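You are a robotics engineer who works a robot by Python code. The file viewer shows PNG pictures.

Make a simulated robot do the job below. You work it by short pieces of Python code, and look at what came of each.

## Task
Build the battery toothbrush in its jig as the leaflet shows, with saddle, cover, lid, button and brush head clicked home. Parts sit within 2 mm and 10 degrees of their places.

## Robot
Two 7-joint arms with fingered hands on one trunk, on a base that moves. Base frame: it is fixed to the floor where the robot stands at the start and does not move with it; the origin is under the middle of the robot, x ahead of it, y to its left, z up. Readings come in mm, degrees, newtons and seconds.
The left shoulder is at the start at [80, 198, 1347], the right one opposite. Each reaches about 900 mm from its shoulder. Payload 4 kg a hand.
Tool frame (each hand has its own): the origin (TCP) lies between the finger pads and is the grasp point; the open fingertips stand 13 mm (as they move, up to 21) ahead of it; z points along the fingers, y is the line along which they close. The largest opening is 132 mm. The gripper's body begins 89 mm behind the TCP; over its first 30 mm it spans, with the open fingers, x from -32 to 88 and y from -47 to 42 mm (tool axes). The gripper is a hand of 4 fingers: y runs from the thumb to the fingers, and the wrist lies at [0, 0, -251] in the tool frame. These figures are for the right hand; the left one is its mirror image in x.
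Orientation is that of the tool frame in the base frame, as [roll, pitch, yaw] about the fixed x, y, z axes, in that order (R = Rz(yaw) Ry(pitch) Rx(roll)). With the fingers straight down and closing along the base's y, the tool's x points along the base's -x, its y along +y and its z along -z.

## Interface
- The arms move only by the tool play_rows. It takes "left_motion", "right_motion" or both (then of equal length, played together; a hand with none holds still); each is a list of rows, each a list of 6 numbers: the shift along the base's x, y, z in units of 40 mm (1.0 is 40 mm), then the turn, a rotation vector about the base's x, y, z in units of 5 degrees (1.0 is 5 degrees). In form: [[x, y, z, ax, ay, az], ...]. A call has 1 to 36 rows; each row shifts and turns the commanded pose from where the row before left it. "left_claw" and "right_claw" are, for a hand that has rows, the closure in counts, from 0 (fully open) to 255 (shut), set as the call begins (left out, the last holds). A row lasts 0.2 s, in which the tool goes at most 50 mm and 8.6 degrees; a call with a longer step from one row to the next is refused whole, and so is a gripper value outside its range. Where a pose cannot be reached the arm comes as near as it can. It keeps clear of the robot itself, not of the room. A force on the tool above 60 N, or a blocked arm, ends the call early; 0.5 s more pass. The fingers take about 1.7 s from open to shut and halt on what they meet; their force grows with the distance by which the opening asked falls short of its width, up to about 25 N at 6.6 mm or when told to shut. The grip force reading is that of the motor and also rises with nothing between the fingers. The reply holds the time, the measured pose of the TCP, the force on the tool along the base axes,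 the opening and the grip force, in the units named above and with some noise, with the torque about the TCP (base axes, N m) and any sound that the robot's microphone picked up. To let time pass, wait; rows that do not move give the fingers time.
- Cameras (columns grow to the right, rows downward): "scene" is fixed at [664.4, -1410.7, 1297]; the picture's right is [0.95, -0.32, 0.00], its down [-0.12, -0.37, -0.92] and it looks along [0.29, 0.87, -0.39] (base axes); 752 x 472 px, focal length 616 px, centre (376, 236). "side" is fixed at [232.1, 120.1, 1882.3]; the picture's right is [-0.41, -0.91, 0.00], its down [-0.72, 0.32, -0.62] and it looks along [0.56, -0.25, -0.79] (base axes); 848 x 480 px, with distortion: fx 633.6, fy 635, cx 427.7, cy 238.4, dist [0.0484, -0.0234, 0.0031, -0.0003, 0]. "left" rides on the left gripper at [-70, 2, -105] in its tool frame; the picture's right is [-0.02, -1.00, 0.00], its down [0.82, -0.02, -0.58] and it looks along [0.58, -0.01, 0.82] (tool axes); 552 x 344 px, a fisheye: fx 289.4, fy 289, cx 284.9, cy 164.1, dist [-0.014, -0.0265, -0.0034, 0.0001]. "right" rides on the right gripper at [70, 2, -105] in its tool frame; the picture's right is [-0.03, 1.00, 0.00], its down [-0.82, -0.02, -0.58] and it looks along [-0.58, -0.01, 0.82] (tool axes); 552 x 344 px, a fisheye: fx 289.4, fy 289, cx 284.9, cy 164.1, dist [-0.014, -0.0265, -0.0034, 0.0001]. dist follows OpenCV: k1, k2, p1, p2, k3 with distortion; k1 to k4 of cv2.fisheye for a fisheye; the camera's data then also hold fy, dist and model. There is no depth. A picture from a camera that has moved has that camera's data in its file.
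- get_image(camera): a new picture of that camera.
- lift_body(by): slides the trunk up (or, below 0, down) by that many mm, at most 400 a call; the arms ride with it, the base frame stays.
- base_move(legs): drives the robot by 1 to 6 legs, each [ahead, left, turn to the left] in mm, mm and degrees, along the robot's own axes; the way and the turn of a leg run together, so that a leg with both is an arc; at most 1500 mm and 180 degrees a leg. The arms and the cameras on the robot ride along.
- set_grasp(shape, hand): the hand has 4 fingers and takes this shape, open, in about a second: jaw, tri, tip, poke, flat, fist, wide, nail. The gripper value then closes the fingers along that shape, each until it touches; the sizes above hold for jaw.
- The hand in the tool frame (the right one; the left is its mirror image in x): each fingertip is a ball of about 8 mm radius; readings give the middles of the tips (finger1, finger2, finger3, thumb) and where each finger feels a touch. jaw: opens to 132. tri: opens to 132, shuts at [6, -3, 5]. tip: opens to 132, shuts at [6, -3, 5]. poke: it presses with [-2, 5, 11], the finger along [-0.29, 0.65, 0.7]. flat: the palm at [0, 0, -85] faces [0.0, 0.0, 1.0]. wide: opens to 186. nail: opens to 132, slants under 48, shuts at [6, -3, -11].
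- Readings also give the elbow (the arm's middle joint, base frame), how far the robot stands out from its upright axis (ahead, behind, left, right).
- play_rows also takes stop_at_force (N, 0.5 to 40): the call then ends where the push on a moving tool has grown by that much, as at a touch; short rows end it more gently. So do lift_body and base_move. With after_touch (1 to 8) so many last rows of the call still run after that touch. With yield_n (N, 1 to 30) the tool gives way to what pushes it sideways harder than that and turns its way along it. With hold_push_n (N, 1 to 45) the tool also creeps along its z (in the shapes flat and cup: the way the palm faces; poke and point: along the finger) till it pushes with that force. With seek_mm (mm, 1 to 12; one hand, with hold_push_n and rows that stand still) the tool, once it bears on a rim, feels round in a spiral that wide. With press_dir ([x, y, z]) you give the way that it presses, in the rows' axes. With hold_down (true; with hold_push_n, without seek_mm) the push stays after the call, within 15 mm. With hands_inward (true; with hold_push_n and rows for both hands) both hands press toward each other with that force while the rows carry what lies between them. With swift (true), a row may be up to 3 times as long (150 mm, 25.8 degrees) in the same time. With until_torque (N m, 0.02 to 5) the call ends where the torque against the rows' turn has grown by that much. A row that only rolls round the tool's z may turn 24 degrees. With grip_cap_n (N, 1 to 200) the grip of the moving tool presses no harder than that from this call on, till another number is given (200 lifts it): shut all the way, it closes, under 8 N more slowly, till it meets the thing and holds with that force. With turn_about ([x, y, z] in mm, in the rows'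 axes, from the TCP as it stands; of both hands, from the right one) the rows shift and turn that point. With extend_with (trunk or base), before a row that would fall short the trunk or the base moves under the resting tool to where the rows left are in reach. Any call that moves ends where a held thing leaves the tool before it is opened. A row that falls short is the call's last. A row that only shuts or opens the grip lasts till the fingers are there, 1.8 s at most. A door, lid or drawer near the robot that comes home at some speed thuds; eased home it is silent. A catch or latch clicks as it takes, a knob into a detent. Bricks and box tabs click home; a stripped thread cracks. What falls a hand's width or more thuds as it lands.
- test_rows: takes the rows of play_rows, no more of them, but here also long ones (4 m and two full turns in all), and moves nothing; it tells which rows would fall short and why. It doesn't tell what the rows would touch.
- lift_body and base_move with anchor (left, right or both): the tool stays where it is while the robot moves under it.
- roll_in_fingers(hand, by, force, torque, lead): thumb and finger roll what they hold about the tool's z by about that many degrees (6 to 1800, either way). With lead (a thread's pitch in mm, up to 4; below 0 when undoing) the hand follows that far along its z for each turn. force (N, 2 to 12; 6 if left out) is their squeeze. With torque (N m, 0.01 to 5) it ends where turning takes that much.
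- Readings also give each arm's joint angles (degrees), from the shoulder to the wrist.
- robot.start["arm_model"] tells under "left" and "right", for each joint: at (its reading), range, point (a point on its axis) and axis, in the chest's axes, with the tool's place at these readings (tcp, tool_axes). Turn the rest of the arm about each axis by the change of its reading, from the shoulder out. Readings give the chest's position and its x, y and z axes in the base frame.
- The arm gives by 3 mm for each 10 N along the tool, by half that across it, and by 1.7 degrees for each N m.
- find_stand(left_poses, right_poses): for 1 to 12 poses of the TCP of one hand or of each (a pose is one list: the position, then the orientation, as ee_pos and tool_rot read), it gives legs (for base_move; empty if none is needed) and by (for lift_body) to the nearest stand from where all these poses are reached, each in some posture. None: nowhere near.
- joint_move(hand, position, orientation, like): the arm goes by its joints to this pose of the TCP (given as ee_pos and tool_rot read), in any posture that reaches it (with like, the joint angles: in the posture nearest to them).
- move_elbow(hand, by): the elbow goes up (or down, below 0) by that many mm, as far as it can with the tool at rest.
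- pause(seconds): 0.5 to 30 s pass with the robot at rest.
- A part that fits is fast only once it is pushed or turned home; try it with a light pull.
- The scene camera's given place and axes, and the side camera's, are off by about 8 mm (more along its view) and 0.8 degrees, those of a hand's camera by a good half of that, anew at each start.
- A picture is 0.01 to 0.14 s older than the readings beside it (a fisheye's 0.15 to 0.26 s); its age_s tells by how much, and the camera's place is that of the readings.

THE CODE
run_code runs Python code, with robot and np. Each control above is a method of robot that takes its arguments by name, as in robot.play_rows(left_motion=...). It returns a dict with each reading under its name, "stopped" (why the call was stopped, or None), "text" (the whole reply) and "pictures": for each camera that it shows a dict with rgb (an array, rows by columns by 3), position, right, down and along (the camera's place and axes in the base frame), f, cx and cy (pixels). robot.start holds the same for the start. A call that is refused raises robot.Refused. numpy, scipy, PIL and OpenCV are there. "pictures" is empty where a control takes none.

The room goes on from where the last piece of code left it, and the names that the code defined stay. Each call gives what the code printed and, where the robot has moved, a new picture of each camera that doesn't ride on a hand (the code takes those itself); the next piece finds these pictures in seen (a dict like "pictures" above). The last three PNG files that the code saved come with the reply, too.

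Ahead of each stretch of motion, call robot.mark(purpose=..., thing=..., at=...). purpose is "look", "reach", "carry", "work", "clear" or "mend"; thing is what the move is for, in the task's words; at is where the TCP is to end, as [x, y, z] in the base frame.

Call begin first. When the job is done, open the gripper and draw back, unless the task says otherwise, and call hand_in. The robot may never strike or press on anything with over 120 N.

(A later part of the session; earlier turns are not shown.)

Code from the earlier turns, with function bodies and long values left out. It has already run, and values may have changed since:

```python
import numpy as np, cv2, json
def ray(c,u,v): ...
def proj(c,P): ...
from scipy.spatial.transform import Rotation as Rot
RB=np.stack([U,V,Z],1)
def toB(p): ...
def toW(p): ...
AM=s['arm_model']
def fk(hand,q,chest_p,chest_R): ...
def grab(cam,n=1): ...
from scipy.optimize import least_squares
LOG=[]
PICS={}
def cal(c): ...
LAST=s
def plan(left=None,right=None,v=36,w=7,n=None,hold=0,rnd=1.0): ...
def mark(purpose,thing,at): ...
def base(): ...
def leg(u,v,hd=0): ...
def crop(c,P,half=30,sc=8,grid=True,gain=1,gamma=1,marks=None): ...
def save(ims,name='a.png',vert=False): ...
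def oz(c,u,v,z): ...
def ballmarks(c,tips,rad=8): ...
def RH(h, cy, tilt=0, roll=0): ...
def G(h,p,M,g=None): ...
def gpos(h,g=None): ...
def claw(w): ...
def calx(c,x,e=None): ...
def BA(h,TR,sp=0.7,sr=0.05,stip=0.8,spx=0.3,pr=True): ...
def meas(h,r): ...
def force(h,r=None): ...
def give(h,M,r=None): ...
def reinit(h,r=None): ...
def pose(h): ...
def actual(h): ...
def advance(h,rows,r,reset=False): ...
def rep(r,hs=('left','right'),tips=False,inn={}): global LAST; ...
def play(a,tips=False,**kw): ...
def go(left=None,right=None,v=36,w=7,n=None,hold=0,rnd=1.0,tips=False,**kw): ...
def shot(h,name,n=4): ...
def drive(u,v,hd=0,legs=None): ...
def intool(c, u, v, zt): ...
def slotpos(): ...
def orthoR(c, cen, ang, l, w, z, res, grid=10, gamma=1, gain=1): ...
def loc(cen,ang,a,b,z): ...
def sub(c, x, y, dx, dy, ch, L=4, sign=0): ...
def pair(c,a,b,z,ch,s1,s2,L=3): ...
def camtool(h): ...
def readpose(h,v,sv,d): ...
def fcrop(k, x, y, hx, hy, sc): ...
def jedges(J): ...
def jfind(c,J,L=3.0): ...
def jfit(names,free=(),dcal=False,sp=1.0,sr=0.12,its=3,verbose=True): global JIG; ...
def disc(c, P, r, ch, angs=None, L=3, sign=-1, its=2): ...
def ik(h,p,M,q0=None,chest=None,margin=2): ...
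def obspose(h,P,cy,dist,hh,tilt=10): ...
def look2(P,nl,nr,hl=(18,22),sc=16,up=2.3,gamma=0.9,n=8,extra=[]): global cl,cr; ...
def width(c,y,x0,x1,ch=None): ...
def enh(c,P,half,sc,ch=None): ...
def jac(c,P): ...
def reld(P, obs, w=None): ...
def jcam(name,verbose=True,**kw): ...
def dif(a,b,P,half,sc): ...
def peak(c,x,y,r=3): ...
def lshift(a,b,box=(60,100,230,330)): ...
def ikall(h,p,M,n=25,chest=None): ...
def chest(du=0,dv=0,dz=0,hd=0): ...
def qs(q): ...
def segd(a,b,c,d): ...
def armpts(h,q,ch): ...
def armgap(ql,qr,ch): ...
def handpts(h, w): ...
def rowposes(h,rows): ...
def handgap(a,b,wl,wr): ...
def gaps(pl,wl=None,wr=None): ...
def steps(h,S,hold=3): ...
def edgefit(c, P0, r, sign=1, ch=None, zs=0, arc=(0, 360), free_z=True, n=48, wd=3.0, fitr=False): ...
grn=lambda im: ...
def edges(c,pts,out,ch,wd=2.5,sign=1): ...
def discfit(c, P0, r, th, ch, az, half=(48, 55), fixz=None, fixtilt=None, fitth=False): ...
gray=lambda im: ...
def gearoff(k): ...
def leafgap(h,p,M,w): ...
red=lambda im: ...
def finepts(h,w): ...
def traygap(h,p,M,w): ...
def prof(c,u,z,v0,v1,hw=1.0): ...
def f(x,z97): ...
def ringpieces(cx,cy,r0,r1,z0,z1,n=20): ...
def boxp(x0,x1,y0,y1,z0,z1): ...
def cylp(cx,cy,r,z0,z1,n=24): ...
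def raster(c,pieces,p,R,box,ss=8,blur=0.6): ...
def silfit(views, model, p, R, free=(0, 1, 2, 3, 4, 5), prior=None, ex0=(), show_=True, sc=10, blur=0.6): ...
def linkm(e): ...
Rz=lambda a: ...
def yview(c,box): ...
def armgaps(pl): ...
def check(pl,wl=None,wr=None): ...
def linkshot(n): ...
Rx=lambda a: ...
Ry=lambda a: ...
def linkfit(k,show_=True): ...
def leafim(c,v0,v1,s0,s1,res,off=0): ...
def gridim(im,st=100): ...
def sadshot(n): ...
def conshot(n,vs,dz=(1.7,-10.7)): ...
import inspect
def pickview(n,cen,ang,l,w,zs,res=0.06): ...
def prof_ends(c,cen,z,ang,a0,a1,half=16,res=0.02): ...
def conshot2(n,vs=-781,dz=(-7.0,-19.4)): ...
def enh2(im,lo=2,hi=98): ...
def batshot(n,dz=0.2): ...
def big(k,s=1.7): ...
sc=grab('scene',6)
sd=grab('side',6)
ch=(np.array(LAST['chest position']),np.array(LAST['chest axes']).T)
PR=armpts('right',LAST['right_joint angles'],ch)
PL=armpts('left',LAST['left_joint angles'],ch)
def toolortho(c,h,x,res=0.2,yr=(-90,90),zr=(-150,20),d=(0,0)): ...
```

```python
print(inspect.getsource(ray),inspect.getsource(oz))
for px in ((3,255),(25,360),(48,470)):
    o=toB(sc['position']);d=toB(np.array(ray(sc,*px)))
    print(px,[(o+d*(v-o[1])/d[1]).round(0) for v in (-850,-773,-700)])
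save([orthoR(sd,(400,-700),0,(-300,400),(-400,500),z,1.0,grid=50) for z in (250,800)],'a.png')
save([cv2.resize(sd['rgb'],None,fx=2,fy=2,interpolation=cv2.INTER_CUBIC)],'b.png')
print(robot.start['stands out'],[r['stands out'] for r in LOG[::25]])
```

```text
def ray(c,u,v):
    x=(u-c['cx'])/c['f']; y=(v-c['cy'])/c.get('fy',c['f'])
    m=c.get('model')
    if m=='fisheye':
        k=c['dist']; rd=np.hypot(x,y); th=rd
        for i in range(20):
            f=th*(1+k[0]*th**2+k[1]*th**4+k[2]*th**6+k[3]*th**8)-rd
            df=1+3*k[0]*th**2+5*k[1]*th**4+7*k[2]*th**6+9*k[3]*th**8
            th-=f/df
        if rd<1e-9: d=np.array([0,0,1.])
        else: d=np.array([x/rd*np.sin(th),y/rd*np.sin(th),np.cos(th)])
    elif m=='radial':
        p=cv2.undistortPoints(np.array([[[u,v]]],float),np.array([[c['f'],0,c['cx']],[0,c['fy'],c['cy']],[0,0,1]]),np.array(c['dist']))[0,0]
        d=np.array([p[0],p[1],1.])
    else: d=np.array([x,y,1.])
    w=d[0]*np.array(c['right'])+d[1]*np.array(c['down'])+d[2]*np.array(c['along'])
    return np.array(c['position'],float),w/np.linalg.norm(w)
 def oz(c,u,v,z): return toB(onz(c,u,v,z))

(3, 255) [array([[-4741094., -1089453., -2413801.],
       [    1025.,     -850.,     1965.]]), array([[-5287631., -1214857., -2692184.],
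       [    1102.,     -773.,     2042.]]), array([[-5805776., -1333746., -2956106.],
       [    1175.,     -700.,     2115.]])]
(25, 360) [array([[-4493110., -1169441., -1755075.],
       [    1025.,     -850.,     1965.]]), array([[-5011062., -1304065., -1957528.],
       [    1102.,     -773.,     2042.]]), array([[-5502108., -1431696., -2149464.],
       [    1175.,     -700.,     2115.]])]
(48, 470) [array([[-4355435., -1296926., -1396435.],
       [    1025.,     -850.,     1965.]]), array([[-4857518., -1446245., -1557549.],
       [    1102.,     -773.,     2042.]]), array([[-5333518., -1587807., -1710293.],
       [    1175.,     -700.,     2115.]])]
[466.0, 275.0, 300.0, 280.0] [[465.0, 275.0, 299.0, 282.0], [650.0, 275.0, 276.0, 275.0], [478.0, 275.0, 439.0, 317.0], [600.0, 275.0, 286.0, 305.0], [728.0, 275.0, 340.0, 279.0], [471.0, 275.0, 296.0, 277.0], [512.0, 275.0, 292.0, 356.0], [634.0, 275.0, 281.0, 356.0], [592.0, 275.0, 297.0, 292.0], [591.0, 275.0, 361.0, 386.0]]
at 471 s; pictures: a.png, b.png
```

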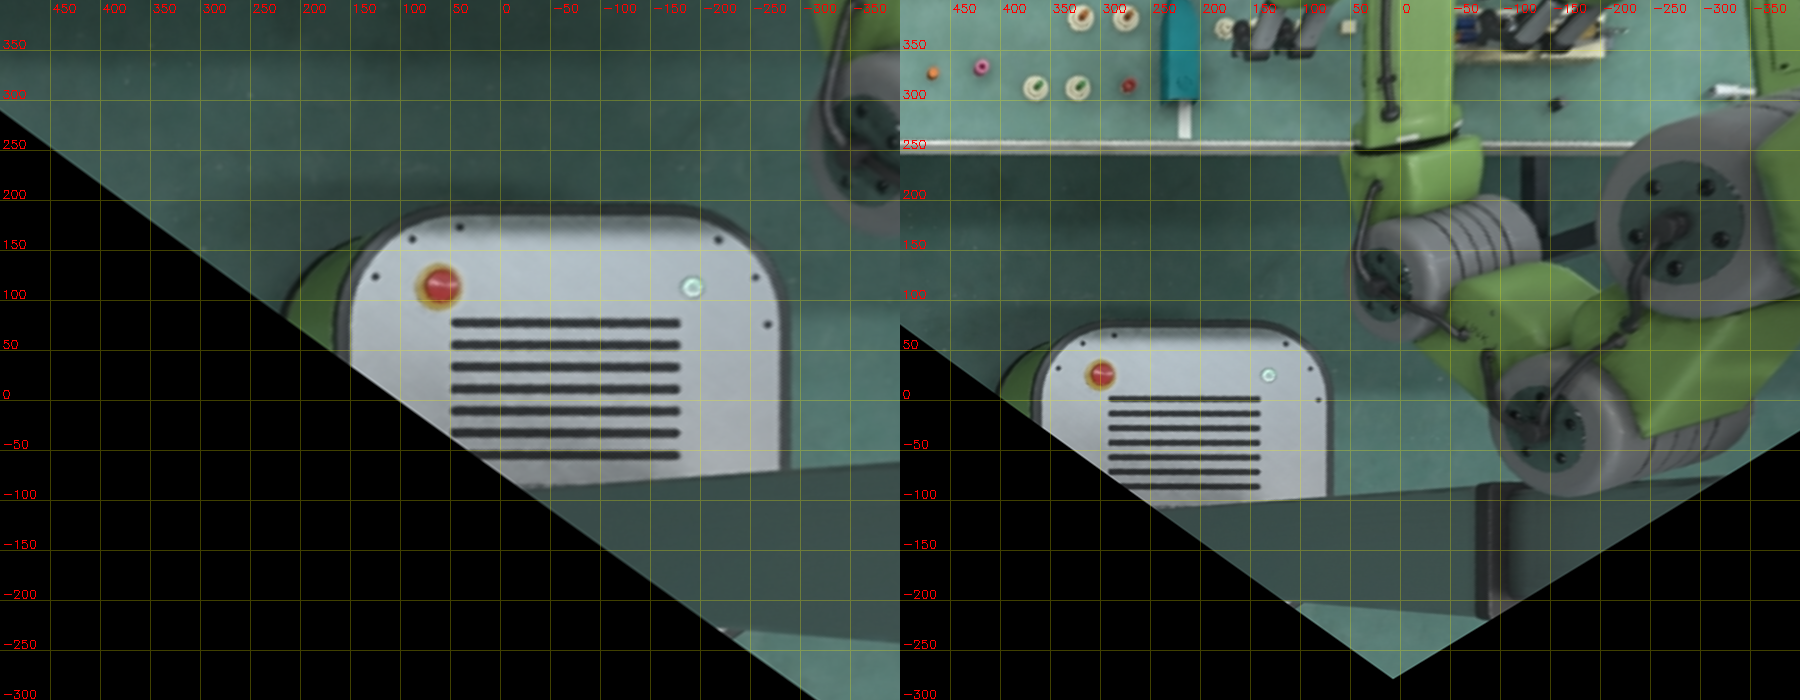

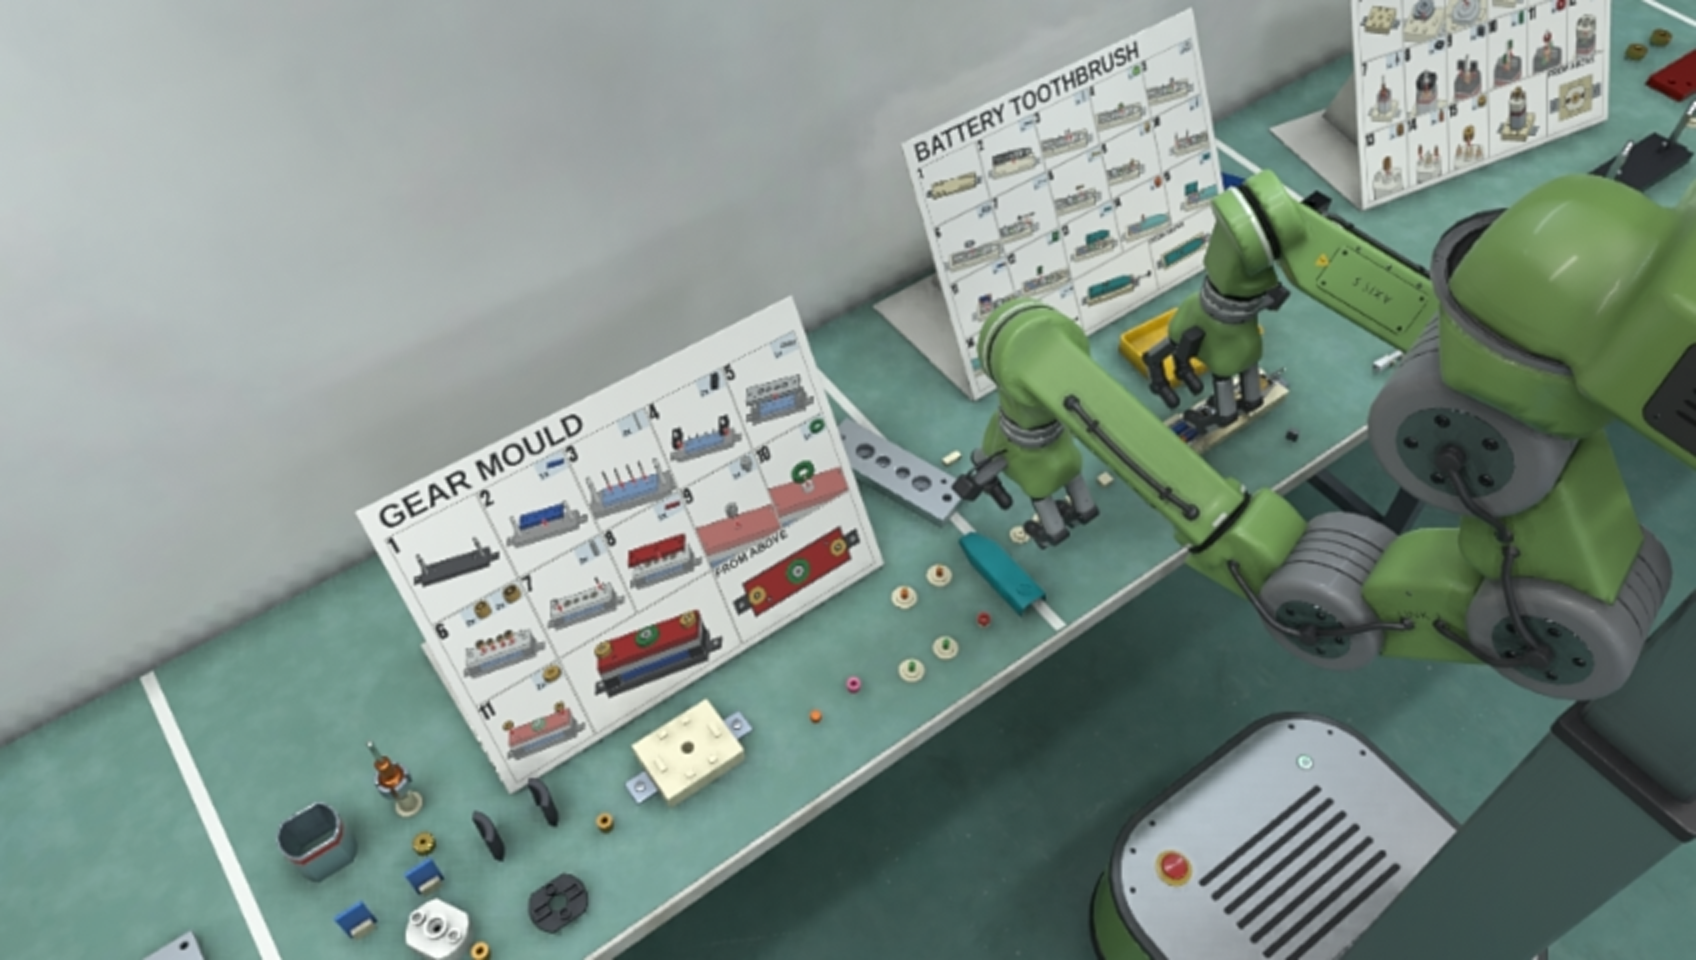

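```python
WALL=1142.
def hand_sph(h,w,shape='nail'):
    f=np.clip(w/132,0,1)
    if shape=='nail': S=np.array([(8,-11),(30,-14),(49,-43),(38,-68),(27,-90)],float)
    else: S=np.array([(8,5),(27,-10),(43,-42),(35,-68),(27,-90)],float)
    O=np.array([(74,5),(72,-18),(62,-48),(45,-70),(27,-90)],float)
    Y=S+(O-S)*f**0.8;Y[0]=S[0]+(O[0]-S[0])*f;Y=np.vstack([Y,(Y[1:]+Y[:-1])/2]);pts=[]
    for x in (18,-18):
        for s in (1,-1):
            for y,z in Y: pts.append((x,s*y,z,10))
    for x in (-10,12):
        for y in (-24,0,24):
            for z in (-110,-122): pts.append((x,y,z,23))
    pts+=[(72,0,-110,18),(50,0,-120,14),(0,0,-150,32),(0,0,-175,31),(0,0,-200,35),(0,0,-225,40)]
    P=np.array(pts,float)
    if h=='left': P[:,0]*=-1
    return P
def arm_sph(h,q,ch,w,shape='nail'):
    Pw,Rt=fk(h,q,*ch);P=np.array([toB(x) for x in Pw]);M=RB.T@Rt;S=[]
    for i,r,n in((1,72,5),(2,65,5),(3,55,4),(4,40,16)):
        for t in np.linspace(0,1,n): S.append(np.r_[P[i]+(P[i+1]-P[i])*t,r])
    S.append(np.r_[P[5],48]);A=hand_sph(h,w,shape);H=np.c_[P[7]+A[:,:3]@M.T,A[:,3]]
    return np.array(S),H,P
def obst(S):
    P=S[:,:3];out={}
    for nm,(u0,u1,z1,va,vb) in (('tb',(946,1096,1061,-1029,-603)),('gm',(830,980,1060,-392,31))):
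        d=np.array([u1-u0,0,z1-800.]);Ln=np.linalg.norm(d);d/=Ln
        s=np.clip((P-[u0,0,800])@d,0,Ln);Q=np.array([u0,0,800.])+s[:,None]*d;Q[:,1]=np.clip(P[:,1],va,vb)
        out[nm]=(np.linalg.norm(P-Q,axis=1)-S[:,3]).min()
    g=[]
    for v in (-55,-312):
        a=np.array([1005,v,800.]);b=np.array([965,v,1035.]);d=(b-a)/np.linalg.norm(b-a);s=np.clip((P-a)@d,0,np.linalg.norm(b-a));Q=a+s[:,None]*d
        Q[:,0]=np.where((P[:,0]<Q[:,0])&(P[:,0]>830+(P[:,2]-800)*0.577)&(P[:,2]<1035),P[:,0],Q[:,0]);g.append((np.linalg.norm(P-Q,axis=1)-S[:,3]).min())
    out['gus']=min(g);out['wall']=(WALL-P[:,0]-S[:,3]).min();return out
def clear(h,q,ch,w,shape='nail'):
    S,H,P=arm_sph(h,q,ch,w,shape);a=obst(S);b=obst(H)
    return dict(arm_gm=round(a['gm']),arm_tb=round(a['tb']),arm_wall=round(a['wall']),h_gm=round(min(b['gm'],b['tb'])),h_gus=round(b['gus']),h_wall=round(b['wall']),zmin=round((S[:,2]-S[:,3]).min()))
def ikslope(h,p,M,ch,sl,q0):
    rg=np.array(AM[h]['range']);lo=rg[:,0]+3;hi=rg[:,1]-3;pw=toW(p);Mw=RB@M
    def f(q):
        P,Rt=fk(h,q,*ch);return np.r_[P[-1]-pw,np.degrees(Rot.from_matrix(Rt@Mw.T).as_rotvec())*4,(q[1]+q[2]+q[3]-89.5+sl)*0.05]
    o=least_squares(f,np.clip(q0,lo+.1,hi-.1),bounds=(lo,hi));return o.x,np.linalg.norm(o.fun[:6])
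b0=base()[0]
def chat(u,v,z,hd=0): return chest(u-b0[0],v-b0[1],z-b0[2],hd)
FN=np.array([18,-0.7,-3.1])   # left hand's far pair
Mp1=RH('left',180,0);pP=G('left',(1102,-76,800),Mp1,FN)[0]
Ml1=RH('right',270,0);pLd=np.array([1074,-288,813.])
for z in (1380,1430):
  for u in (440,490,540):
    for v in (-600,-500,-400,-300):
        ch=chat(u,v,z);ql,el=ikslope('left',pP,Mp1,ch,50,[0,60,-10,10,150,70,40]);qr,er=ikslope('right',pLd,Ml1,ch,50,[-20,60,-10,10,150,70,-20])
        print(z,u,v,'L',(qs(ql),clear('left',ql,ch,25)['arm_gm']) if el<1 else '-','R',(qs(qr),clear('right',qr,ch,40,'jaw')['arm_gm']) if er<1 else '-')
```

```text
1380 440 -600 L - R -
1380 440 -500 L - R -
1380 440 -400 L - R -
1380 440 -300 L - R -
1380 490 -600 L - R -
1380 490 -500 L - R -
1380 490 -400 L - R -
1380 490 -300 L ('   3   27   37    5  156   82   64', -14) R (' -22   40   23    5  157   81   -1', 1)
1380 540 -600 L - R -
1380 540 -500 L - R -
1380 540 -400 L - R (' -34   43   20    5  157   80   11', 5)
1380 540 -300 L - R -
1430 440 -600 L - R -
1430 440 -500 L - R -
1430 440 -400 L - R -
1430 440 -300 L - R -
1430 490 -600 L - R -
1430 490 -500 L - R -
1430 490 -400 L - R -
1430 490 -300 L ('   3   45    7    7  161   69   68', 4) R -
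1430 540 -600 L - R -
1430 540 -500 L ('  26   46    5    7  161   69   45', 8) R -
1430 540 -400 L - R -
1430 540 -300 L ('   3   15   44    5  159   76   66', -5) R (' -24   27   33    5  159   76    3', 7)
at 471 s; pictures: none, as the robot has not moved
```

```python
def ikq4(h,p,M,ch,q4,q0):
    rg=np.array(AM[h]['range']);lo=rg[:,0]+3;hi=rg[:,1]-3;pw=toW(p);Mw=RB@M
    def f(q):
        P,Rt=fk(h,q,*ch);return np.r_[P[-1]-pw,np.degrees(Rot.from_matrix(Rt@Mw.T).as_rotvec())*4,(q[3]-q4)]
    o=least_squares(f,np.clip(q0,lo+.1,hi-.1),bounds=(lo,hi));return o.x,np.linalg.norm(o.fun)
def stand_for(h,p,phi,D,z):
    sh=p[:2]-D*np.array([np.cos(np.radians(phi)),np.sin(np.radians(phi))]);return sh-[80,198 if h=='left' else -198]
for nm,h,p,M,w,shp in (('PCB','left',pP,Mp1,25,'nail'),('lid','right',pLd,Ml1,40,'jaw')):
  for z in (1425,1350):
    for phi in (30,40,50,58):
      for Rr in (632,620):
        D=np.sqrt(Rr**2-(z-p[2]-251)**2);b=stand_for(h,p,phi,D,z);ch=chat(b[0],b[1],z)
        o=[]
        for q4 in (8,25):
            q,e=ikq4(h,p,M,ch,q4,[phi if h=='left' else -phi,35,20,q4,155,80,30]);o.append((qs(q),clear(h,q,ch,w,shp)['arm_gm']) if e<1 else '-')
        print(nm,z,phi,Rr,b.round(),o)
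  print(clear(h,q,ch,w,shp))
```

```text
PCB 1425 30 632 [ 565. -528.] [('  30   35   20    8  159   74   39', 3), ('  30   34   11   25  156   82   37', -9)]
PCB 1425 30 620 [ 578. -521.] [('  30   26   31    8  159   76   39', 0), ('  30   25   21   25  156   84   36', -12)]
PCB 1425 40 632 [ 615. -601.] [('  40   35   20    8  159   74   29', 8), ('  40   34   11   25  156   82   27', -5)]
PCB 1425 40 620 [ 627. -591.] [('  40   26   31    8  159   76   29', 5), ('  40   25   21   25  156   84   26', -8)]
PCB 1425 50 632 [ 678. -663.] [('  50   34   20    8  159   74   19', 15), ('  50   33   11   25  156   82   17', 2)]
PCB 1425 50 620 [ 688. -652.] [('  50   26   31    8  159   76   19', 12), ('  50   25   21   25  156   84   16', -1)]
PCB 1425 58 632 [ 735. -705.] [('  58   34   21    8  159   74   11', 23), ('  58   33   11   25  156   82    9', 6)]
PCB 1425 58 620 [ 743. -692.] [('  58   26   31    8  159   76   11', 20), ('  58   25   21   25  156   84    8', 1)]
PCB 1350 30 632 [ 523. -552.] [('  30   43   20    8  156   84   36', -12), ('  30   42   10   25  152   92   33', -24)]
PCB 1350 30 620 [ 535. -545.] [('  30   34   31    8  155   87   35', -16), ('  30   34   21   25  151   95   32', -28)]
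PCB 1350 40 632 [ 579. -632.] [('  40   43   20    8  156   84   26', -8), ('  40   42   11   25  152   92   23', -21)]
PCB 1350 40 620 [ 589. -623.] [('  40   34   31    8  155   87   25', -12), ('  40   33   21   25  151   95   22', -26)]
PCB 1350 50 632 [ 647. -700.] [('  50   43   20    8  156   84   16', -1), ('  50   42   11   25  152   92   13', -17)]
PCB 1350 50 620 [ 656. -689.] [('  50   34   31    8  155   87   15', -6), ('  50   33   21   25  151   95   12', -22)]
PCB 1350 58 632 [ 710. -745.] [('  58   42   21    8  156   84    8', 1), ('  58   41   11   25  152   92    5', -21)]
PCB 1350 58 620 [ 717. -734.] [('  58   34   31    8  155   87    7', -6), ('  58   33   21   25  151   95    4', -28)]
{'arm_gm': -28, 'arm_tb': 254, 'arm_wall': 10, 'h_gm': 71, 'h_gus': 15, 'h_wall': 18, 'zmin': 1000}
lid 1425 30 632 [ 545. -349.] [(' -30   35   22    8  158   77    8', 9), (' -30   34   12   25  156   85    5', -2)]
lid 1425 30 620 [ 557. -342.] [(' -30   27   32    8  158   79    8', 6), (' -30   26   22   25  155   87    5', -4)]
lid 1425 40 632 [ 597. -423.] [(' -40   35   22    8  158   77   18', 13), (' -40   34   12   25  156   85   15', 2)]
lid 1425 40 620 [ 608. -414.] [(' -40   27   32    8  158   79   18', 10), (' -40   26   22   25  155   87   15', -1)]
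lid 1425 50 632 [ 661. -487.] [(' -50   35   22    8  158   77   28', 19), (' -50   34   12   25  156   85   25', 8)]
lid 1425 50 620 [ 670. -476.] [(' -50   27   32    8  158   79   28', 16), (' -50   26   22   25  155   87   25', 4)]
lid 1425 58 632 [ 719. -530.] [(' -58   35   22    8  158   77   36', 25), (' -58   34   12   25  155   85   33', 14)]
lid 1425 58 620 [ 727. -517.] [(' -58   27   32    8  158   79   36', 23), (' -58   26   22   25  155   87   33', 11)]
lid 1350 30 632 [ 506. -372.] [(' -30   43   22    8  155   87    5', -4), (' -30   42   12   25  151   95    1', -15)]
lid 1350 30 620 [ 518. -365.] [(' -30   35   32    8  154   89    4', -7), (' -30   34   22   25  150   97    0', -18)]
lid 1350 40 632 [ 562. -452.] [(' -40   43   22    8  155   87   15', -1), (' -40   42   12   25  151   95   11', -13)]
lid 1350 40 620 [ 573. -444.] [(' -40   35   32    8  154   89   14', -4), (' -40   34   22   25  150   97   10', -16)]
lid 1350 50 632 [ 632. -522.] [(' -50   43   22    8  155   87   25', 5), (' -50   42   12   25  151   95   21', -9)]
lid 1350 50 620 [ 640. -511.] [(' -50   35   32    8  154   89   24', 1), (' -50   34   22   25  150   97   20', -14)]
lid 1350 58 632 [ 695. -568.] [(' -58   43   22    8  155   87   33', 11), (' -58   42   12   25  151   95   29', -1)]
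lid 1350 58 620 [ 702. -557.] [(' -58   35   32    8  154   89   32', 8), (' -58   34   22   25  150   97   28', -4)]
{'arm_gm': -4, 'arm_tb': 137, 'arm_wall': 20, 'h_gm': 57, 'h_gus': 19, 'h_wall': 8, 'zmin': 1016}
at 471 s; pictures: none, as the robot has not moved
```

```python
def az(c,px):
    o,d=ray(c,*px);return toB(o),toB(d)
def inter(a,b):
    t=np.linalg.solve(np.c_[a[1][:2],-b[1][:2]],b[0][:2]-a[0][:2]);return a[0]+t[0]*a[1],b[0]+t[1]*b[1]
print(inter(az(sc,(48,470)),az(sd,(760,385))),inter(az(sc,(20,330)),az(sd,(690,460))))
save([crop(sc,(40,360),(45,110),4,gamma=0.6),crop(sd,(760,390),(88,90),5,gamma=0.6)[:880]],'a.png')
# leaflet corners marked
GM=np.array([(980,31,1060),(980,-392,1060),(830,31,800),(830,-392,800)]);TB=np.array([(1096,-606,1061),(1096,-1029,1061),(946,-606,800),(946,-1029,800)])
out=[]
for k in PICS:
    c=PICS[k]
    if not isinstance(c,dict) or c.get('cam') not in('left','right'): continue
    c=cal(c)
    for i in (0,1):
        d=toW(GM[i])-c['position'];d/=np.linalg.norm(d);q=proj(c,toW(GM[i]))[0]
        if d@c['along']>0.35 and 10<q[0]<540 and 10<q[1]<334: out.append((k,i,q.round()))
print(out)
print(proj(sc,toW(GM)),proj(sd,toW(GM)),proj(sc,toW(TB)),proj(sd,toW(TB)))
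```

```text
(array([  514.04, -3771.95,  3081.8 ]), array([  514.04, -3771.95, -3388.96])) (array([  336.68, -1170.31,  1118.43]), array([  336.68, -1170.31,  -438.6 ]))
crop origin -5 250 scale 4
crop origin 672 300 scale 5
[]
[[279.74  72.58]
 [358.39  98.42]
 [233.17 176.63]
 [297.99 228.5 ]] [[177.92 255.31]
 [395.66 146.31]
 [255.24 395.06]
 [441.92 279.5 ]] [[467.42 110.22]
 [665.11 165.42]
 [398.29 253.06]
 [561.64 362.02]] [[449.07  71.37]
 [595.1    2.48]
 [486.11 199.3 ]
 [616.4  124.38]]
at 471 s; pictures: a.png
```

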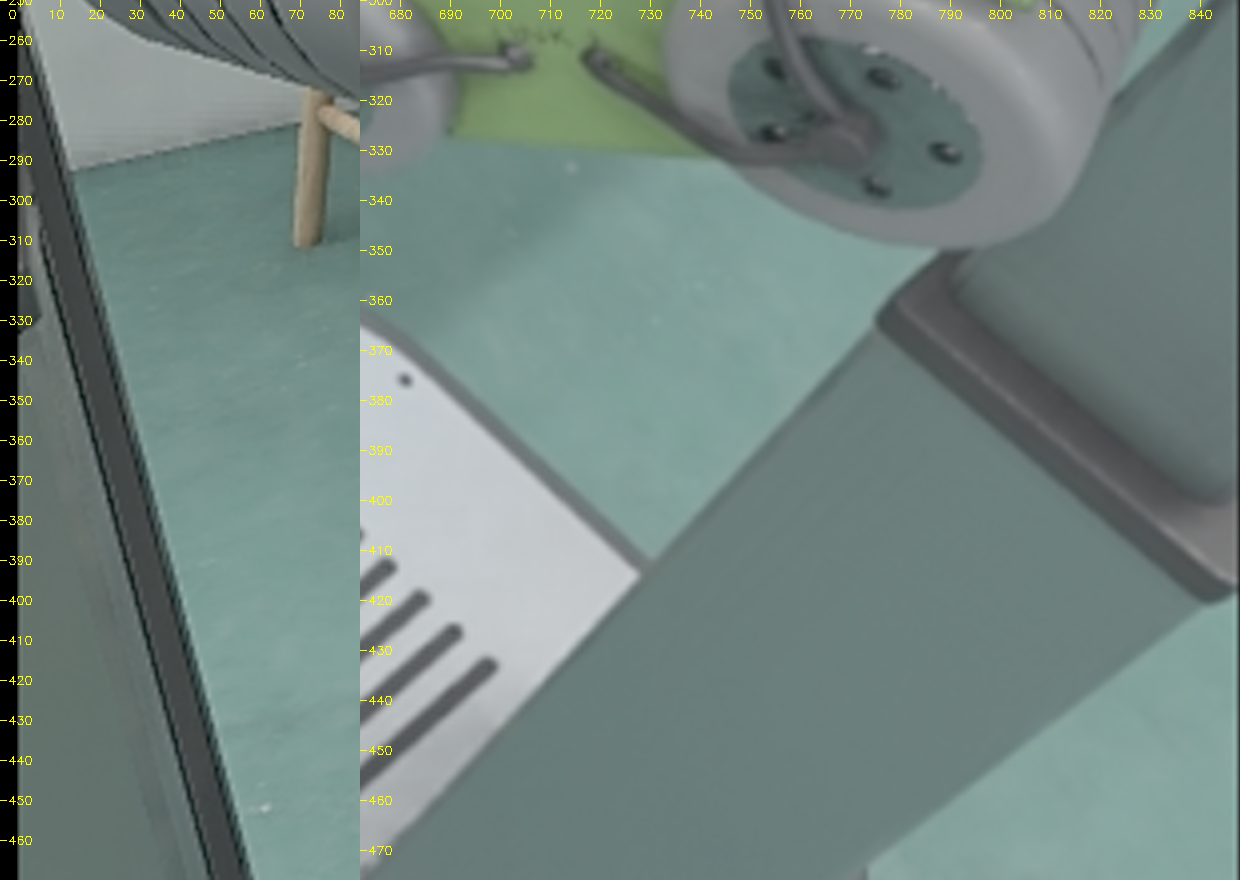

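```python
def shoulder(b,hd): 
    a=np.radians(hd);return np.array(b)+[80*np.cos(a)-198*np.sin(a),80*np.sin(a)+198*np.cos(a)]
def stand2(p,phi,Rr,z,hd):
    D=np.sqrt(Rr**2-(z-p[2]-251)**2);sh=p[:2]-D*np.array([np.cos(np.radians(phi)),np.sin(np.radians(phi))]);return sh-shoulder((0,0),hd)
h0=base()[1]
for phi,hd in ((52,-25),(56,-35)):
    b=stand2(pP,phi,633,1430,hd);ch=chat(b[0],b[1],1430,hd-h0);print('stand',b.round(),hd,shoulder(b,hd).round())
    q,e=ikq4('left',pP,Mp1,ch,8,[phi-hd,35,20,8,155,80,30])
    for p,cy in [((1084,-76,803),180),((1084,-76,840),180),((1082,-90,890),180),((1080,-180,900),180),((1080,-280,900),180),((1080,-380,900),180),((1060,-470,900),180),((1020,-490,900),170)]:
        for i in range(1): q,e=ik('left',np.array(p,float),RH('left',cy,0),q,ch)
        print(p,qs(q),round(e,1),clear('left',q,ch,25))
```

```text
stand [ 617. -620.] -25 [ 773. -474.]
(1084, -76, 803)   77   33   23    8  159   75   17 0.0 {'arm_gm': 21, 'arm_tb': 329, 'arm_wall': 10, 'h_gm': 69, 'h_gus': 15, 'h_wall': 18, 'zmin': 1006}
(1084, -76, 840)   77   23   39    7  156   83   14 0.0 {'arm_gm': 40, 'arm_tb': 325, 'arm_wall': 10, 'h_gm': 64, 'h_gus': 20, 'h_wall': 18, 'zmin': 1043}
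(1082, -90, 890)   76   11   58    8  152   93   11 0.0 {'arm_gm': 70, 'arm_tb': 321, 'arm_wall': 12, 'h_gm': 38, 'h_gus': 34, 'h_wall': 20, 'zmin': 1093}
(1080, -180, 900)   69  -13   78   17  150   99   16 0.0 {'arm_gm': 68, 'arm_tb': 292, 'arm_wall': 14, 'h_gm': 31, 'h_gus': 98, 'h_wall': 22, 'zmin': 1103}
(1080, -280, 900)   57  -33   88   29  149  100   27 0.0 {'arm_gm': 64, 'arm_tb': 253, 'arm_wall': 14, 'h_gm': 31, 'h_gus': 32, 'h_wall': 22, 'zmin': 1103}
(1080, -380, 900)   42  -46   92   38  149  101   42 0.0 {'arm_gm': 64, 'arm_tb': 193, 'arm_wall': 14, 'h_gm': 31, 'h_gus': 60, 'h_wall': 22, 'zmin': 1103}
(1060, -470, 900)   26  -56   92   47  149  100   58 0.0 {'arm_gm': 87, 'arm_tb': 117, 'arm_wall': 34, 'h_gm': 66, 'h_gus': 112, 'h_wall': 42, 'zmin': 1103}
(1020, -490, 900)   21  -64   88   61  148  102   52 0.0 {'arm_gm': 92, 'arm_tb': 116, 'arm_wall': 74, 'h_gm': 48, 'h_gus': 117, 'h_wall': 82, 'zmin': 1103}
stand [ 623. -611.] -35 [ 802. -495.]
(1084, -76, 803)   91   32   23    8  159   75   13 0.0 {'arm_gm': 25, 'arm_tb': 310, 'arm_wall': 10, 'h_gm': 69, 'h_gus': 15, 'h_wall': 18, 'zmin': 1006}
(1084, -76, 840)   91   23   40    7  156   83   11 0.0 {'arm_gm': 43, 'arm_tb': 302, 'arm_wall': 10, 'h_gm': 64, 'h_gus': 20, 'h_wall': 18, 'zmin': 1043}
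(1082, -90, 890)   90   11   59    8  152   93    7 0.0 {'arm_gm': 71, 'arm_tb': 298, 'arm_wall': 12, 'h_gm': 38, 'h_gus': 34, 'h_wall': 20, 'zmin': 1093}
(1080, -180, 900)   83  -15   79   18  150   99   11 0.0 {'arm_gm': 69, 'arm_tb': 273, 'arm_wall': 14, 'h_gm': 31, 'h_gus': 98, 'h_wall': 22, 'zmin': 1103}
(1080, -280, 900)   72  -37   90   31  149  100   22 0.0 {'arm_gm': 65, 'arm_tb': 236, 'arm_wall': 14, 'h_gm': 31, 'h_gus': 32, 'h_wall': 22, 'zmin': 1103}
(1080, -380, 900)   57  -52   93   42  149  100   37 0.0 {'arm_gm': 66, 'arm_tb': 193, 'arm_wall': 14, 'h_gm': 31, 'h_gus': 60, 'h_wall': 22, 'zmin': 1103}
(1060, -470, 900)   40  -63   93   53  150   99   54 0.0 {'arm_gm': 91, 'arm_tb': 117, 'arm_wall': 34, 'h_gm': 66, 'h_gus': 112, 'h_wall': 42, 'zmin': 1103}
(1020, -490, 900)   36  -64   75   77  146  106   45 0.0 {'arm_gm': 92, 'arm_tb': 116, 'arm_wall': 74, 'h_gm': 48, 'h_gus': 117, 'h_wall': 82, 'zmin': 1103}
at 471 s; pictures: none, as the robot has not moved
```

```python
mark('reach','circuit board',pP)
r=robot.lift_body(by=152,anchor='left');rep(r,[]);r=robot.pause(seconds=0.6)
for h in('left','right'): reinit(h,r)
rep(r);print(base())
b0=base()[0];h0=base()[1]
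Mt0=RH('left',197,0);pt0=np.array([700,-490,905.])
pl=plan(left=[(pt0,Mt0)],w=8,hold=1);check(pl)
```

```text
t 474.7 stopped None ['right hand out of reach, approached as far as the arm can: row 1']
t 475.3 stopped None []
  left G [ 758.76 -504.48  865.14] ypr [-90.3   0.   -8. ] inn None F [-0.1 -0.4 -0.1] T [ 0.01  0.01 -0.01] w 22.7 g 0.1 q [ 16 -36  65  74 140 132 -63] touch None
  right G [ 767.42 -774.08  946.17] ypr [-90.   -0.2   2.6] inn None F [-0.   0.   0.1] T [-0.    0.03  0.  ] w 9.4 g 0.1 q [-32 -28  78  60 128 141 -21] touch None
(array([ 372.01, -773.04, 1348.  ]), np.float64(0.2516283626339568))
17 rows; every row is in reach
 hands 164 arms (270, '  19  -42   58   97  120  148   28', ' -32  -27   78   59  128  141  -21')
  left tray 252.5 leaf 112
at 475 s; pictures: scene, side
```

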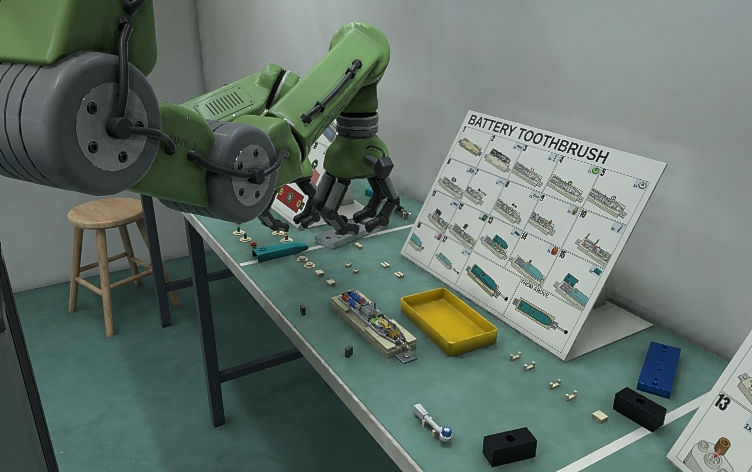

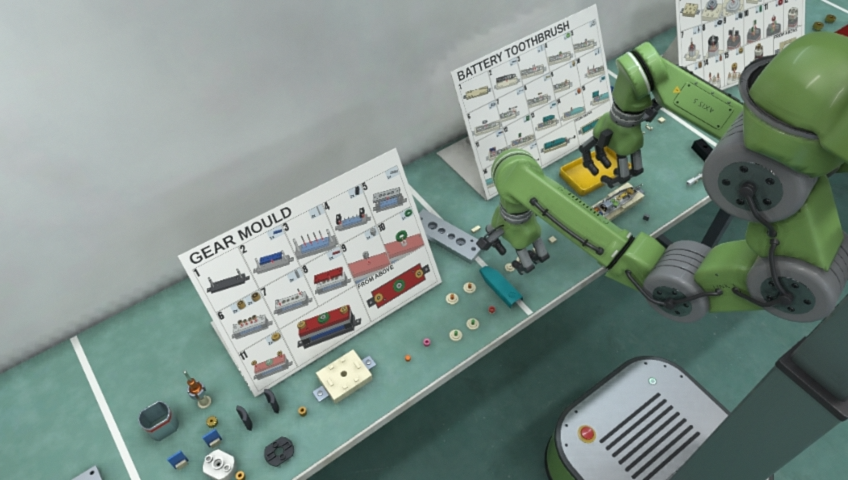

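```python
print(LOG[-2]['text'][:400]);print(LAST['trunk travel left (down, up)'])
r=robot.lift_body(by=82);rep(r,[]);r=robot.pause(seconds=0.6)
for h in('left','right'): reinit(h,r)
rep(r);print(base())
b0=base()[0];h0=base()[1]
pl=plan(left=[(pt0,Mt0)],w=8,hold=1);check(pl)
```

```text
time: 474.7
left_ee_pos: [849.3, -353.1, 864.2]
left_tool_rot: [-179.9, -8.0, -78.3]
left_ft_force: [0.0, 0.1, -1.1]
left_ft_torque: [0.03, -0.03, 0.02]
left_width: 22.7
left_grip_force: 0.2
left_shape: nail
left_fingertips: [[-18.3, 19.1, -11.5], [17.5, 20.0, -10.8], [17.8, -19.3, -10.6], [-18.9, -21.2, -11.1]]
left_joint angles: [15.7, -36.5, 65.1, 74.1, 139.5, 132.1, -62.8]
left_elbow: [571.2, 
[-758.0, 82.0]
t 476.9 stopped None []
t 477.5 stopped None []
  left G [ 758.7  -504.3   947.56] ypr [-90.2   0.1  -8. ] inn None F [-0.3 -0.2  0.1] T [ 0.03 -0.01 -0.04] w 22.7 g 0.0 q [ 16 -37  66  74 140 132 -63] touch None
  right G [ 766.81 -774.01 1026.66] ypr [-90.   -0.2   2.6] inn None F [0.1 0.3 0.1] T [0.01 0.01 0.01] w 9.4 g 0.1 q [-32 -28  79  60 128 141 -21] touch None
(array([ 374.16, -772.98, 1427.3 ]), np.float64(0.2516283626339568))
17 rows; every row is in reach
 hands 173 arms (270, '  19  -38   46   93  136  126   44', ' -33  -28   79   60  128  141  -21')
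  left tray 276.4 leaf 137
at 477 s; pictures: scene, side
```

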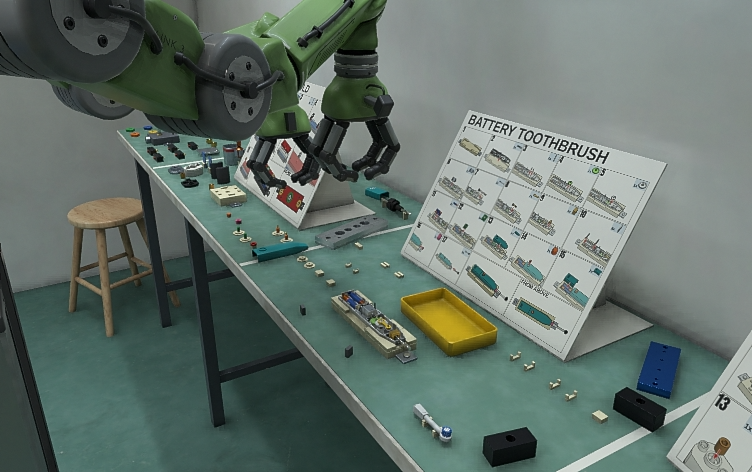

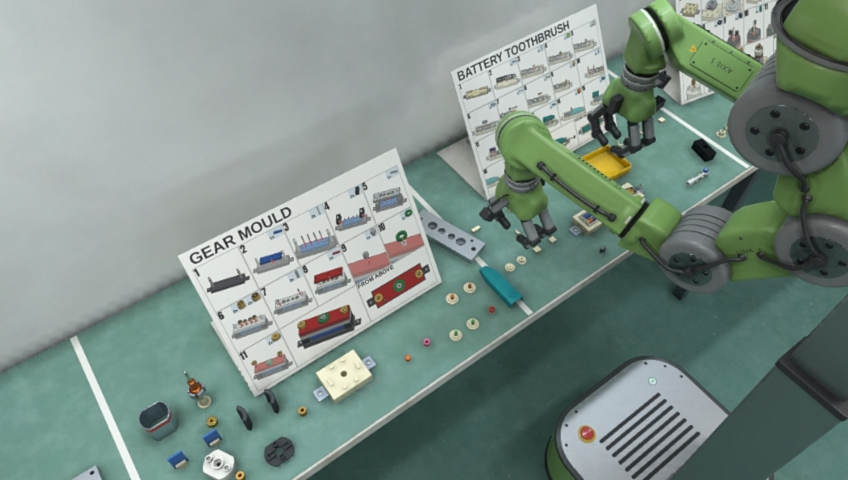

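```python
play(pl)
b0=base()[0];h0=base()[1]
ST1=stand2(np.array([1082,-76,803.]),52,632,1428,-25);print(ST1,leg(ST1[0],ST1[1],-25))
def sweep(tu,tv,thd,n=8):
    lg=leg(tu,tv,thd)
    for t in np.linspace(0,1,n):
        th=np.radians(lg[2])*t;a=np.radians(h0)+th/2;d=np.array([[np.cos(a),-np.sin(a)],[np.sin(a),np.cos(a)]])@np.array(lg[:2])*t*np.sinc(th/2/np.pi)
        ch=chest(d[0],d[1],0,np.degrees(th))
        o=[]
        for h in('left','right'):
            q=LAST[h+'_joint angles'];cl=clear(h,q,ch,25);o.append((armpts(h,q,ch)[-1].round(),min(cl['arm_gm'],cl['arm_tb'],cl['h_gm'],cl['h_gus']),min(cl['arm_wall'],cl['h_wall']),cl['zmin']))
        print((b0[:2]+d).round(),o)
sweep(ST1[0],ST1[1],-25)
```

```text
t 481.6 stopped None []
  left G [ 682.32 -496.21  909.36] ypr [17.1 -0.1 -0. ] inn [-0.4, -2.0, 1.6] F [ 0.4 -0.1 -1. ] T [-0.01  0.02 -0.03] w 22.7 g 0.0 q [ 18 -37  44  94 135 127  43] touch None
[ 612.16 -623.1 ] [202.18190139918707, 199.1152698580638, -25.25162836263396]
[ 374. -773.] [(array([ 701., -491.,  906.]), 165, 393, 1061), (array([ 768., -756., 1026.]), 229, 312, 1137)]
[ 404. -745.] [(array([ 748., -485.,  906.]), 124, 346, 1061), (array([ 798., -754., 1026.]), 203, 281, 1137)]
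[ 435. -720.] [(array([ 795., -482.,  906.]), 84, 299, 1061), (array([ 827., -753., 1026.]), 176, 250, 1137)]
[ 468. -696.] [(array([ 842., -481.,  906.]), 50, 252, 1061), (array([ 857., -754., 1026.]), 150, 220, 1137)]
[ 502. -674.] [(array([ 889., -484.,  906.]), 30, 205, 1061), (array([ 887., -757., 1026.]), 123, 190, 1137)]
[ 538. -655.] [(array([ 936., -489.,  906.]), 34, 159, 1061), (array([ 917., -761., 1026.]), 98, 161, 1137)]
[ 574. -638.] [(array([ 982., -497.,  906.]), 51, 112, 1061), (array([ 946., -768., 1026.]), 72, 132, 1137)]
[ 612. -623.] [(array([1027., -509.,  906.]), 30, 67, 1061), (array([ 974., -776., 1026.]), 47, 103, 1137)]
at 482 s; pictures: scene, side
```

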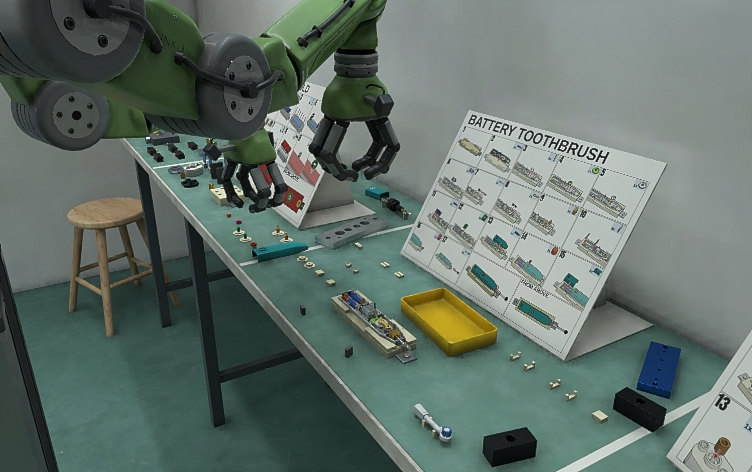

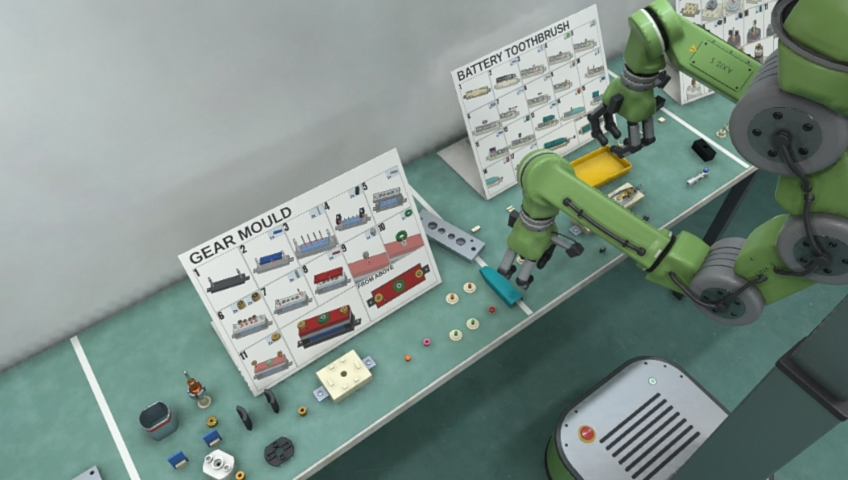

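```python
drive(ST1[0],ST1[1],-25)
b0=base()[0];h0=base()[1]
print(clear('left',LAST['left_joint angles'],chest(),25),clear('right',LAST['right_joint angles'],chest(),25),armpts('left',LAST['left_joint angles'],chest()).round())
c=shot('left','L128',8);save([big('L128',2.6)],'a.png')
```

```text
t 484.2 stopped None []
t 485.0 stopped None []
  left G [1011.63 -505.33  908.68] ypr [-8.1 -0.1 -0. ] inn None F [0.1 0.1 0.2] T [ 0.   -0.03  0.01] w 22.7 g 0.0 q [ 18 -37  44  94 135 127  43] touch None
  right G [ 970.85 -793.03 1027.72] ypr [-115.1    0.9    2.4] inn None F [-0.   0.2  0.1] T [-0.05  0.   -0.01] w 9.4 g 0.0 q [-32 -28  79  59 128 141 -21] touch None
base (array([ 614.33, -624.27, 1426.9 ]), np.float64(-24.909153968450067))
{'arm_gm': 97, 'arm_tb': 102, 'arm_wall': 64, 'h_gm': 31, 'h_gus': 137, 'h_wall': 72, 'zmin': 1060} {'arm_gm': 403, 'arm_tb': 200, 'arm_wall': 121, 'h_gm': 44, 'h_gus': 420, 'h_wall': 100, 'zmin': 1137} [[ 769. -478. 1527.]
 [ 769. -478. 1427.]
 [ 669. -467. 1293.]
 [ 726. -473. 1131.]
 [ 828. -485. 1115.]
 [1030. -508. 1157.]
 [1030. -508. 1087.]
 [1030. -508.  905.]]
at 485 s; pictures: scene, side, a.png
```

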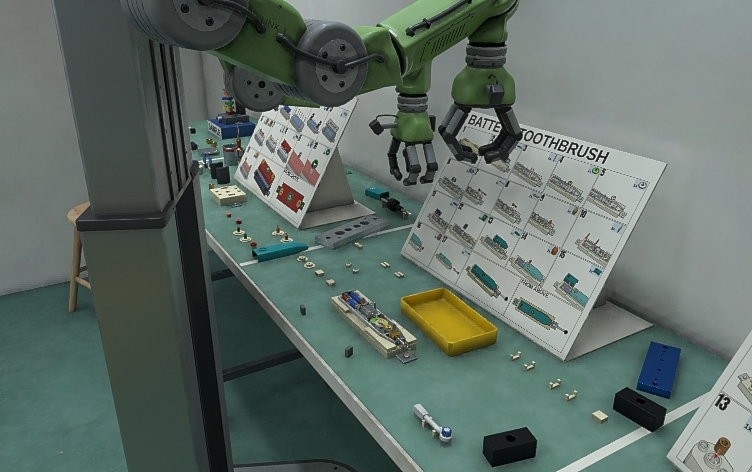

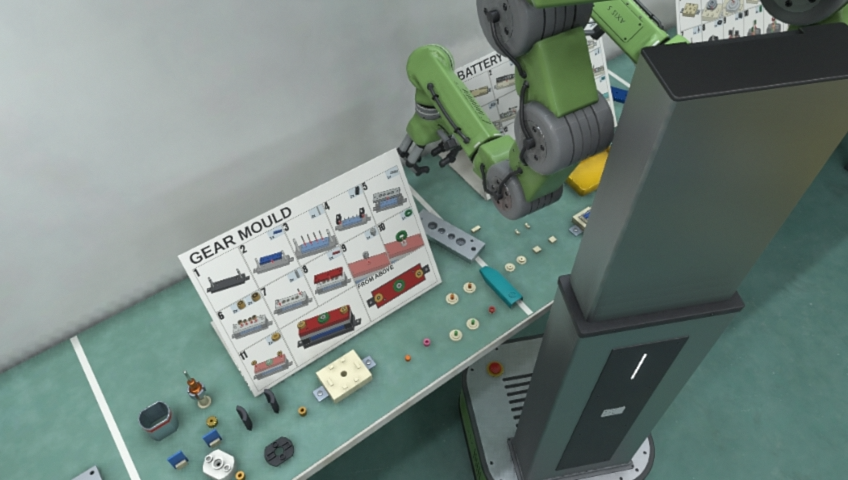

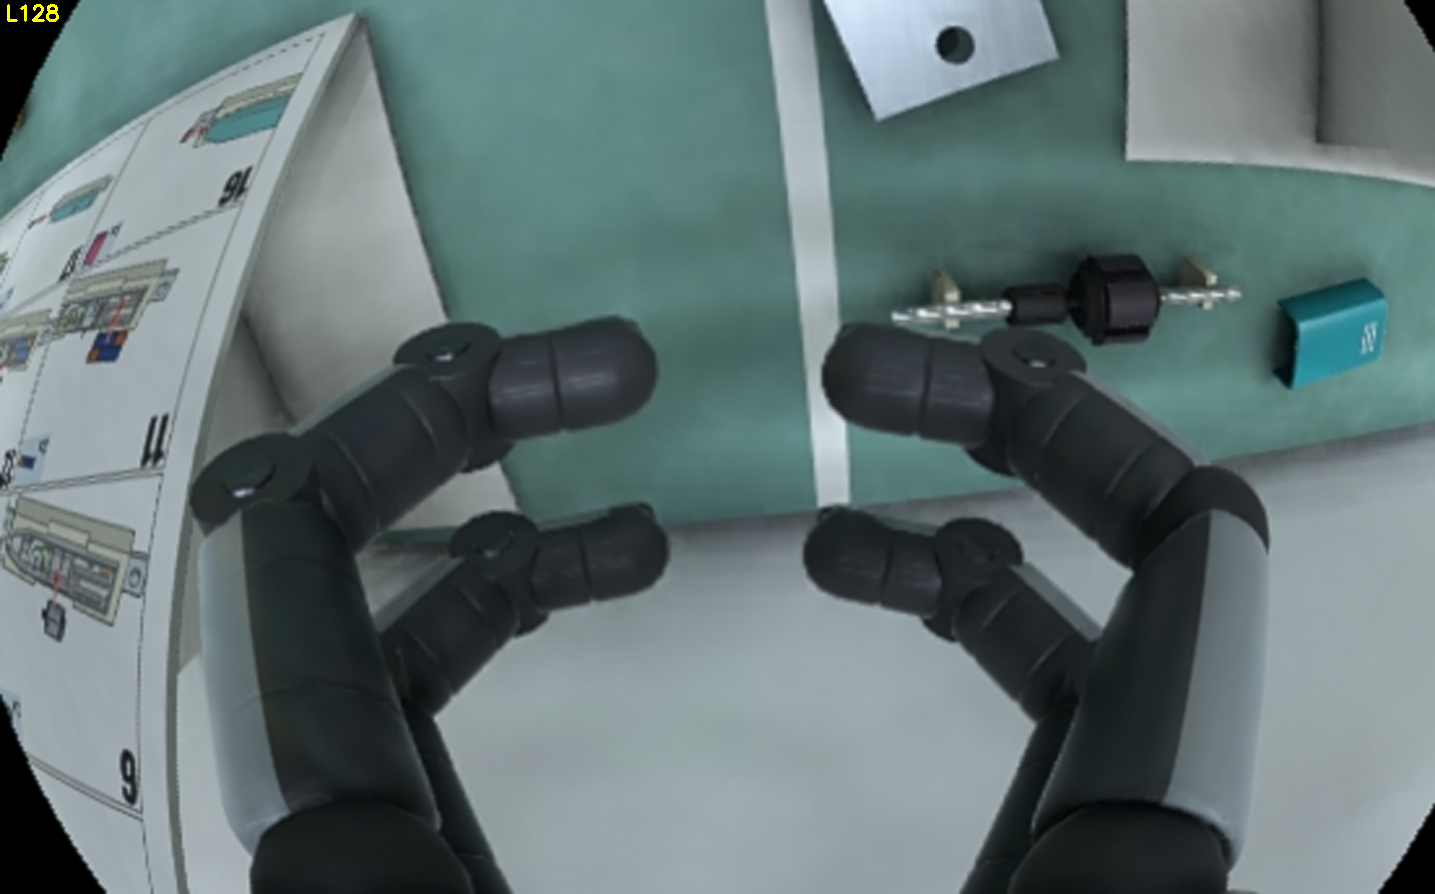

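```python
save([np.vstack([orthoR(c,(1080,-400),0,(-110,90),(-120,170),z,0.22,grid=10,gamma=0.8)[100:] for z in (800,816)])],'a.png')
def simpath(h,pl,w,shape='nail',q=None,ch=None,every=2):
    ch=ch or chest();o=[]
    for i,(p,M) in enumerate(rowposes(h,pl[h+'_motion'])):
        q,e=ik(h,p,M,q,ch);cl=clear(h,q,ch,w,shape)
        if i%every==0 or i==len(pl[h+'_motion'])-1: print(i,p.round(),qs(q),round(e,1),cl)
    return q
pl=plan(left=[(np.array([1068,-470,908.]),RH('left',178,0)),(np.array([1076,-400,908.]),Mp1),(np.array([1076,-285,908.]),Mp1)],v=25,hold=1)
q=simpath('left',pl,25);print(robot.test_rows(**pl)['text'][:300])
```

```text
0 [1034. -504.  906.]   19  -36   45   93  135  127   43 0.0 {'arm_gm': 94, 'arm_tb': 103, 'arm_wall': 60, 'h_gm': 36, 'h_gus': 134, 'h_wall': 68, 'zmin': 1060}
2 [1061. -473.  908.]   26  -32   45   89  134  128   40 0.0 {'arm_gm': 75, 'arm_tb': 118, 'arm_wall': 33, 'h_gm': 65, 'h_gus': 116, 'h_wall': 41, 'zmin': 1060}
4 [1073. -429.  908.]   34  -29   46   85  134  128   34 0.0 {'arm_gm': 54, 'arm_tb': 153, 'arm_wall': 21, 'h_gm': 35, 'h_gus': 89, 'h_wall': 29, 'zmin': 1060}
6 [1076. -381.  908.]   43  -27   46   82  134  128   27 0.0 {'arm_gm': 40, 'arm_tb': 194, 'arm_wall': 18, 'h_gm': 24, 'h_gus': 60, 'h_wall': 26, 'zmin': 1061}
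8 [1076. -333.  908.]   50  -23   47   78  135  127   19 0.0 {'arm_gm': 35, 'arm_tb': 220, 'arm_wall': 18, 'h_gm': 24, 'h_gus': 23, 'h_wall': 26, 'zmin': 1062}
10 [1076. -291.  908.]   56  -19   46   74  135  126   14 0.0 {'arm_gm': 35, 'arm_tb': 230, 'arm_wall': 18, 'h_gm': 24, 'h_gus': 23, 'h_wall': 26, 'zmin': 1064}
12 [1076. -285.  908.]   57  -19   46   73  135  126   13 0.0 {'arm_gm': 35, 'arm_tb': 232, 'arm_wall': 18, 'h_gm': 24, 'h_gus': 27, 'h_wall': 26, 'zmin': 1064}
every row is in reach
left fingertips at the last pose, as now bent (base frame): [[1099.0, -78.0, 919.0], [1134.0, -71.0, 919.0], [1126.0, -32.0, 919.0], [1090.0, -39.0, 919.0]]
at 485 s; pictures: scene, side, a.png
```

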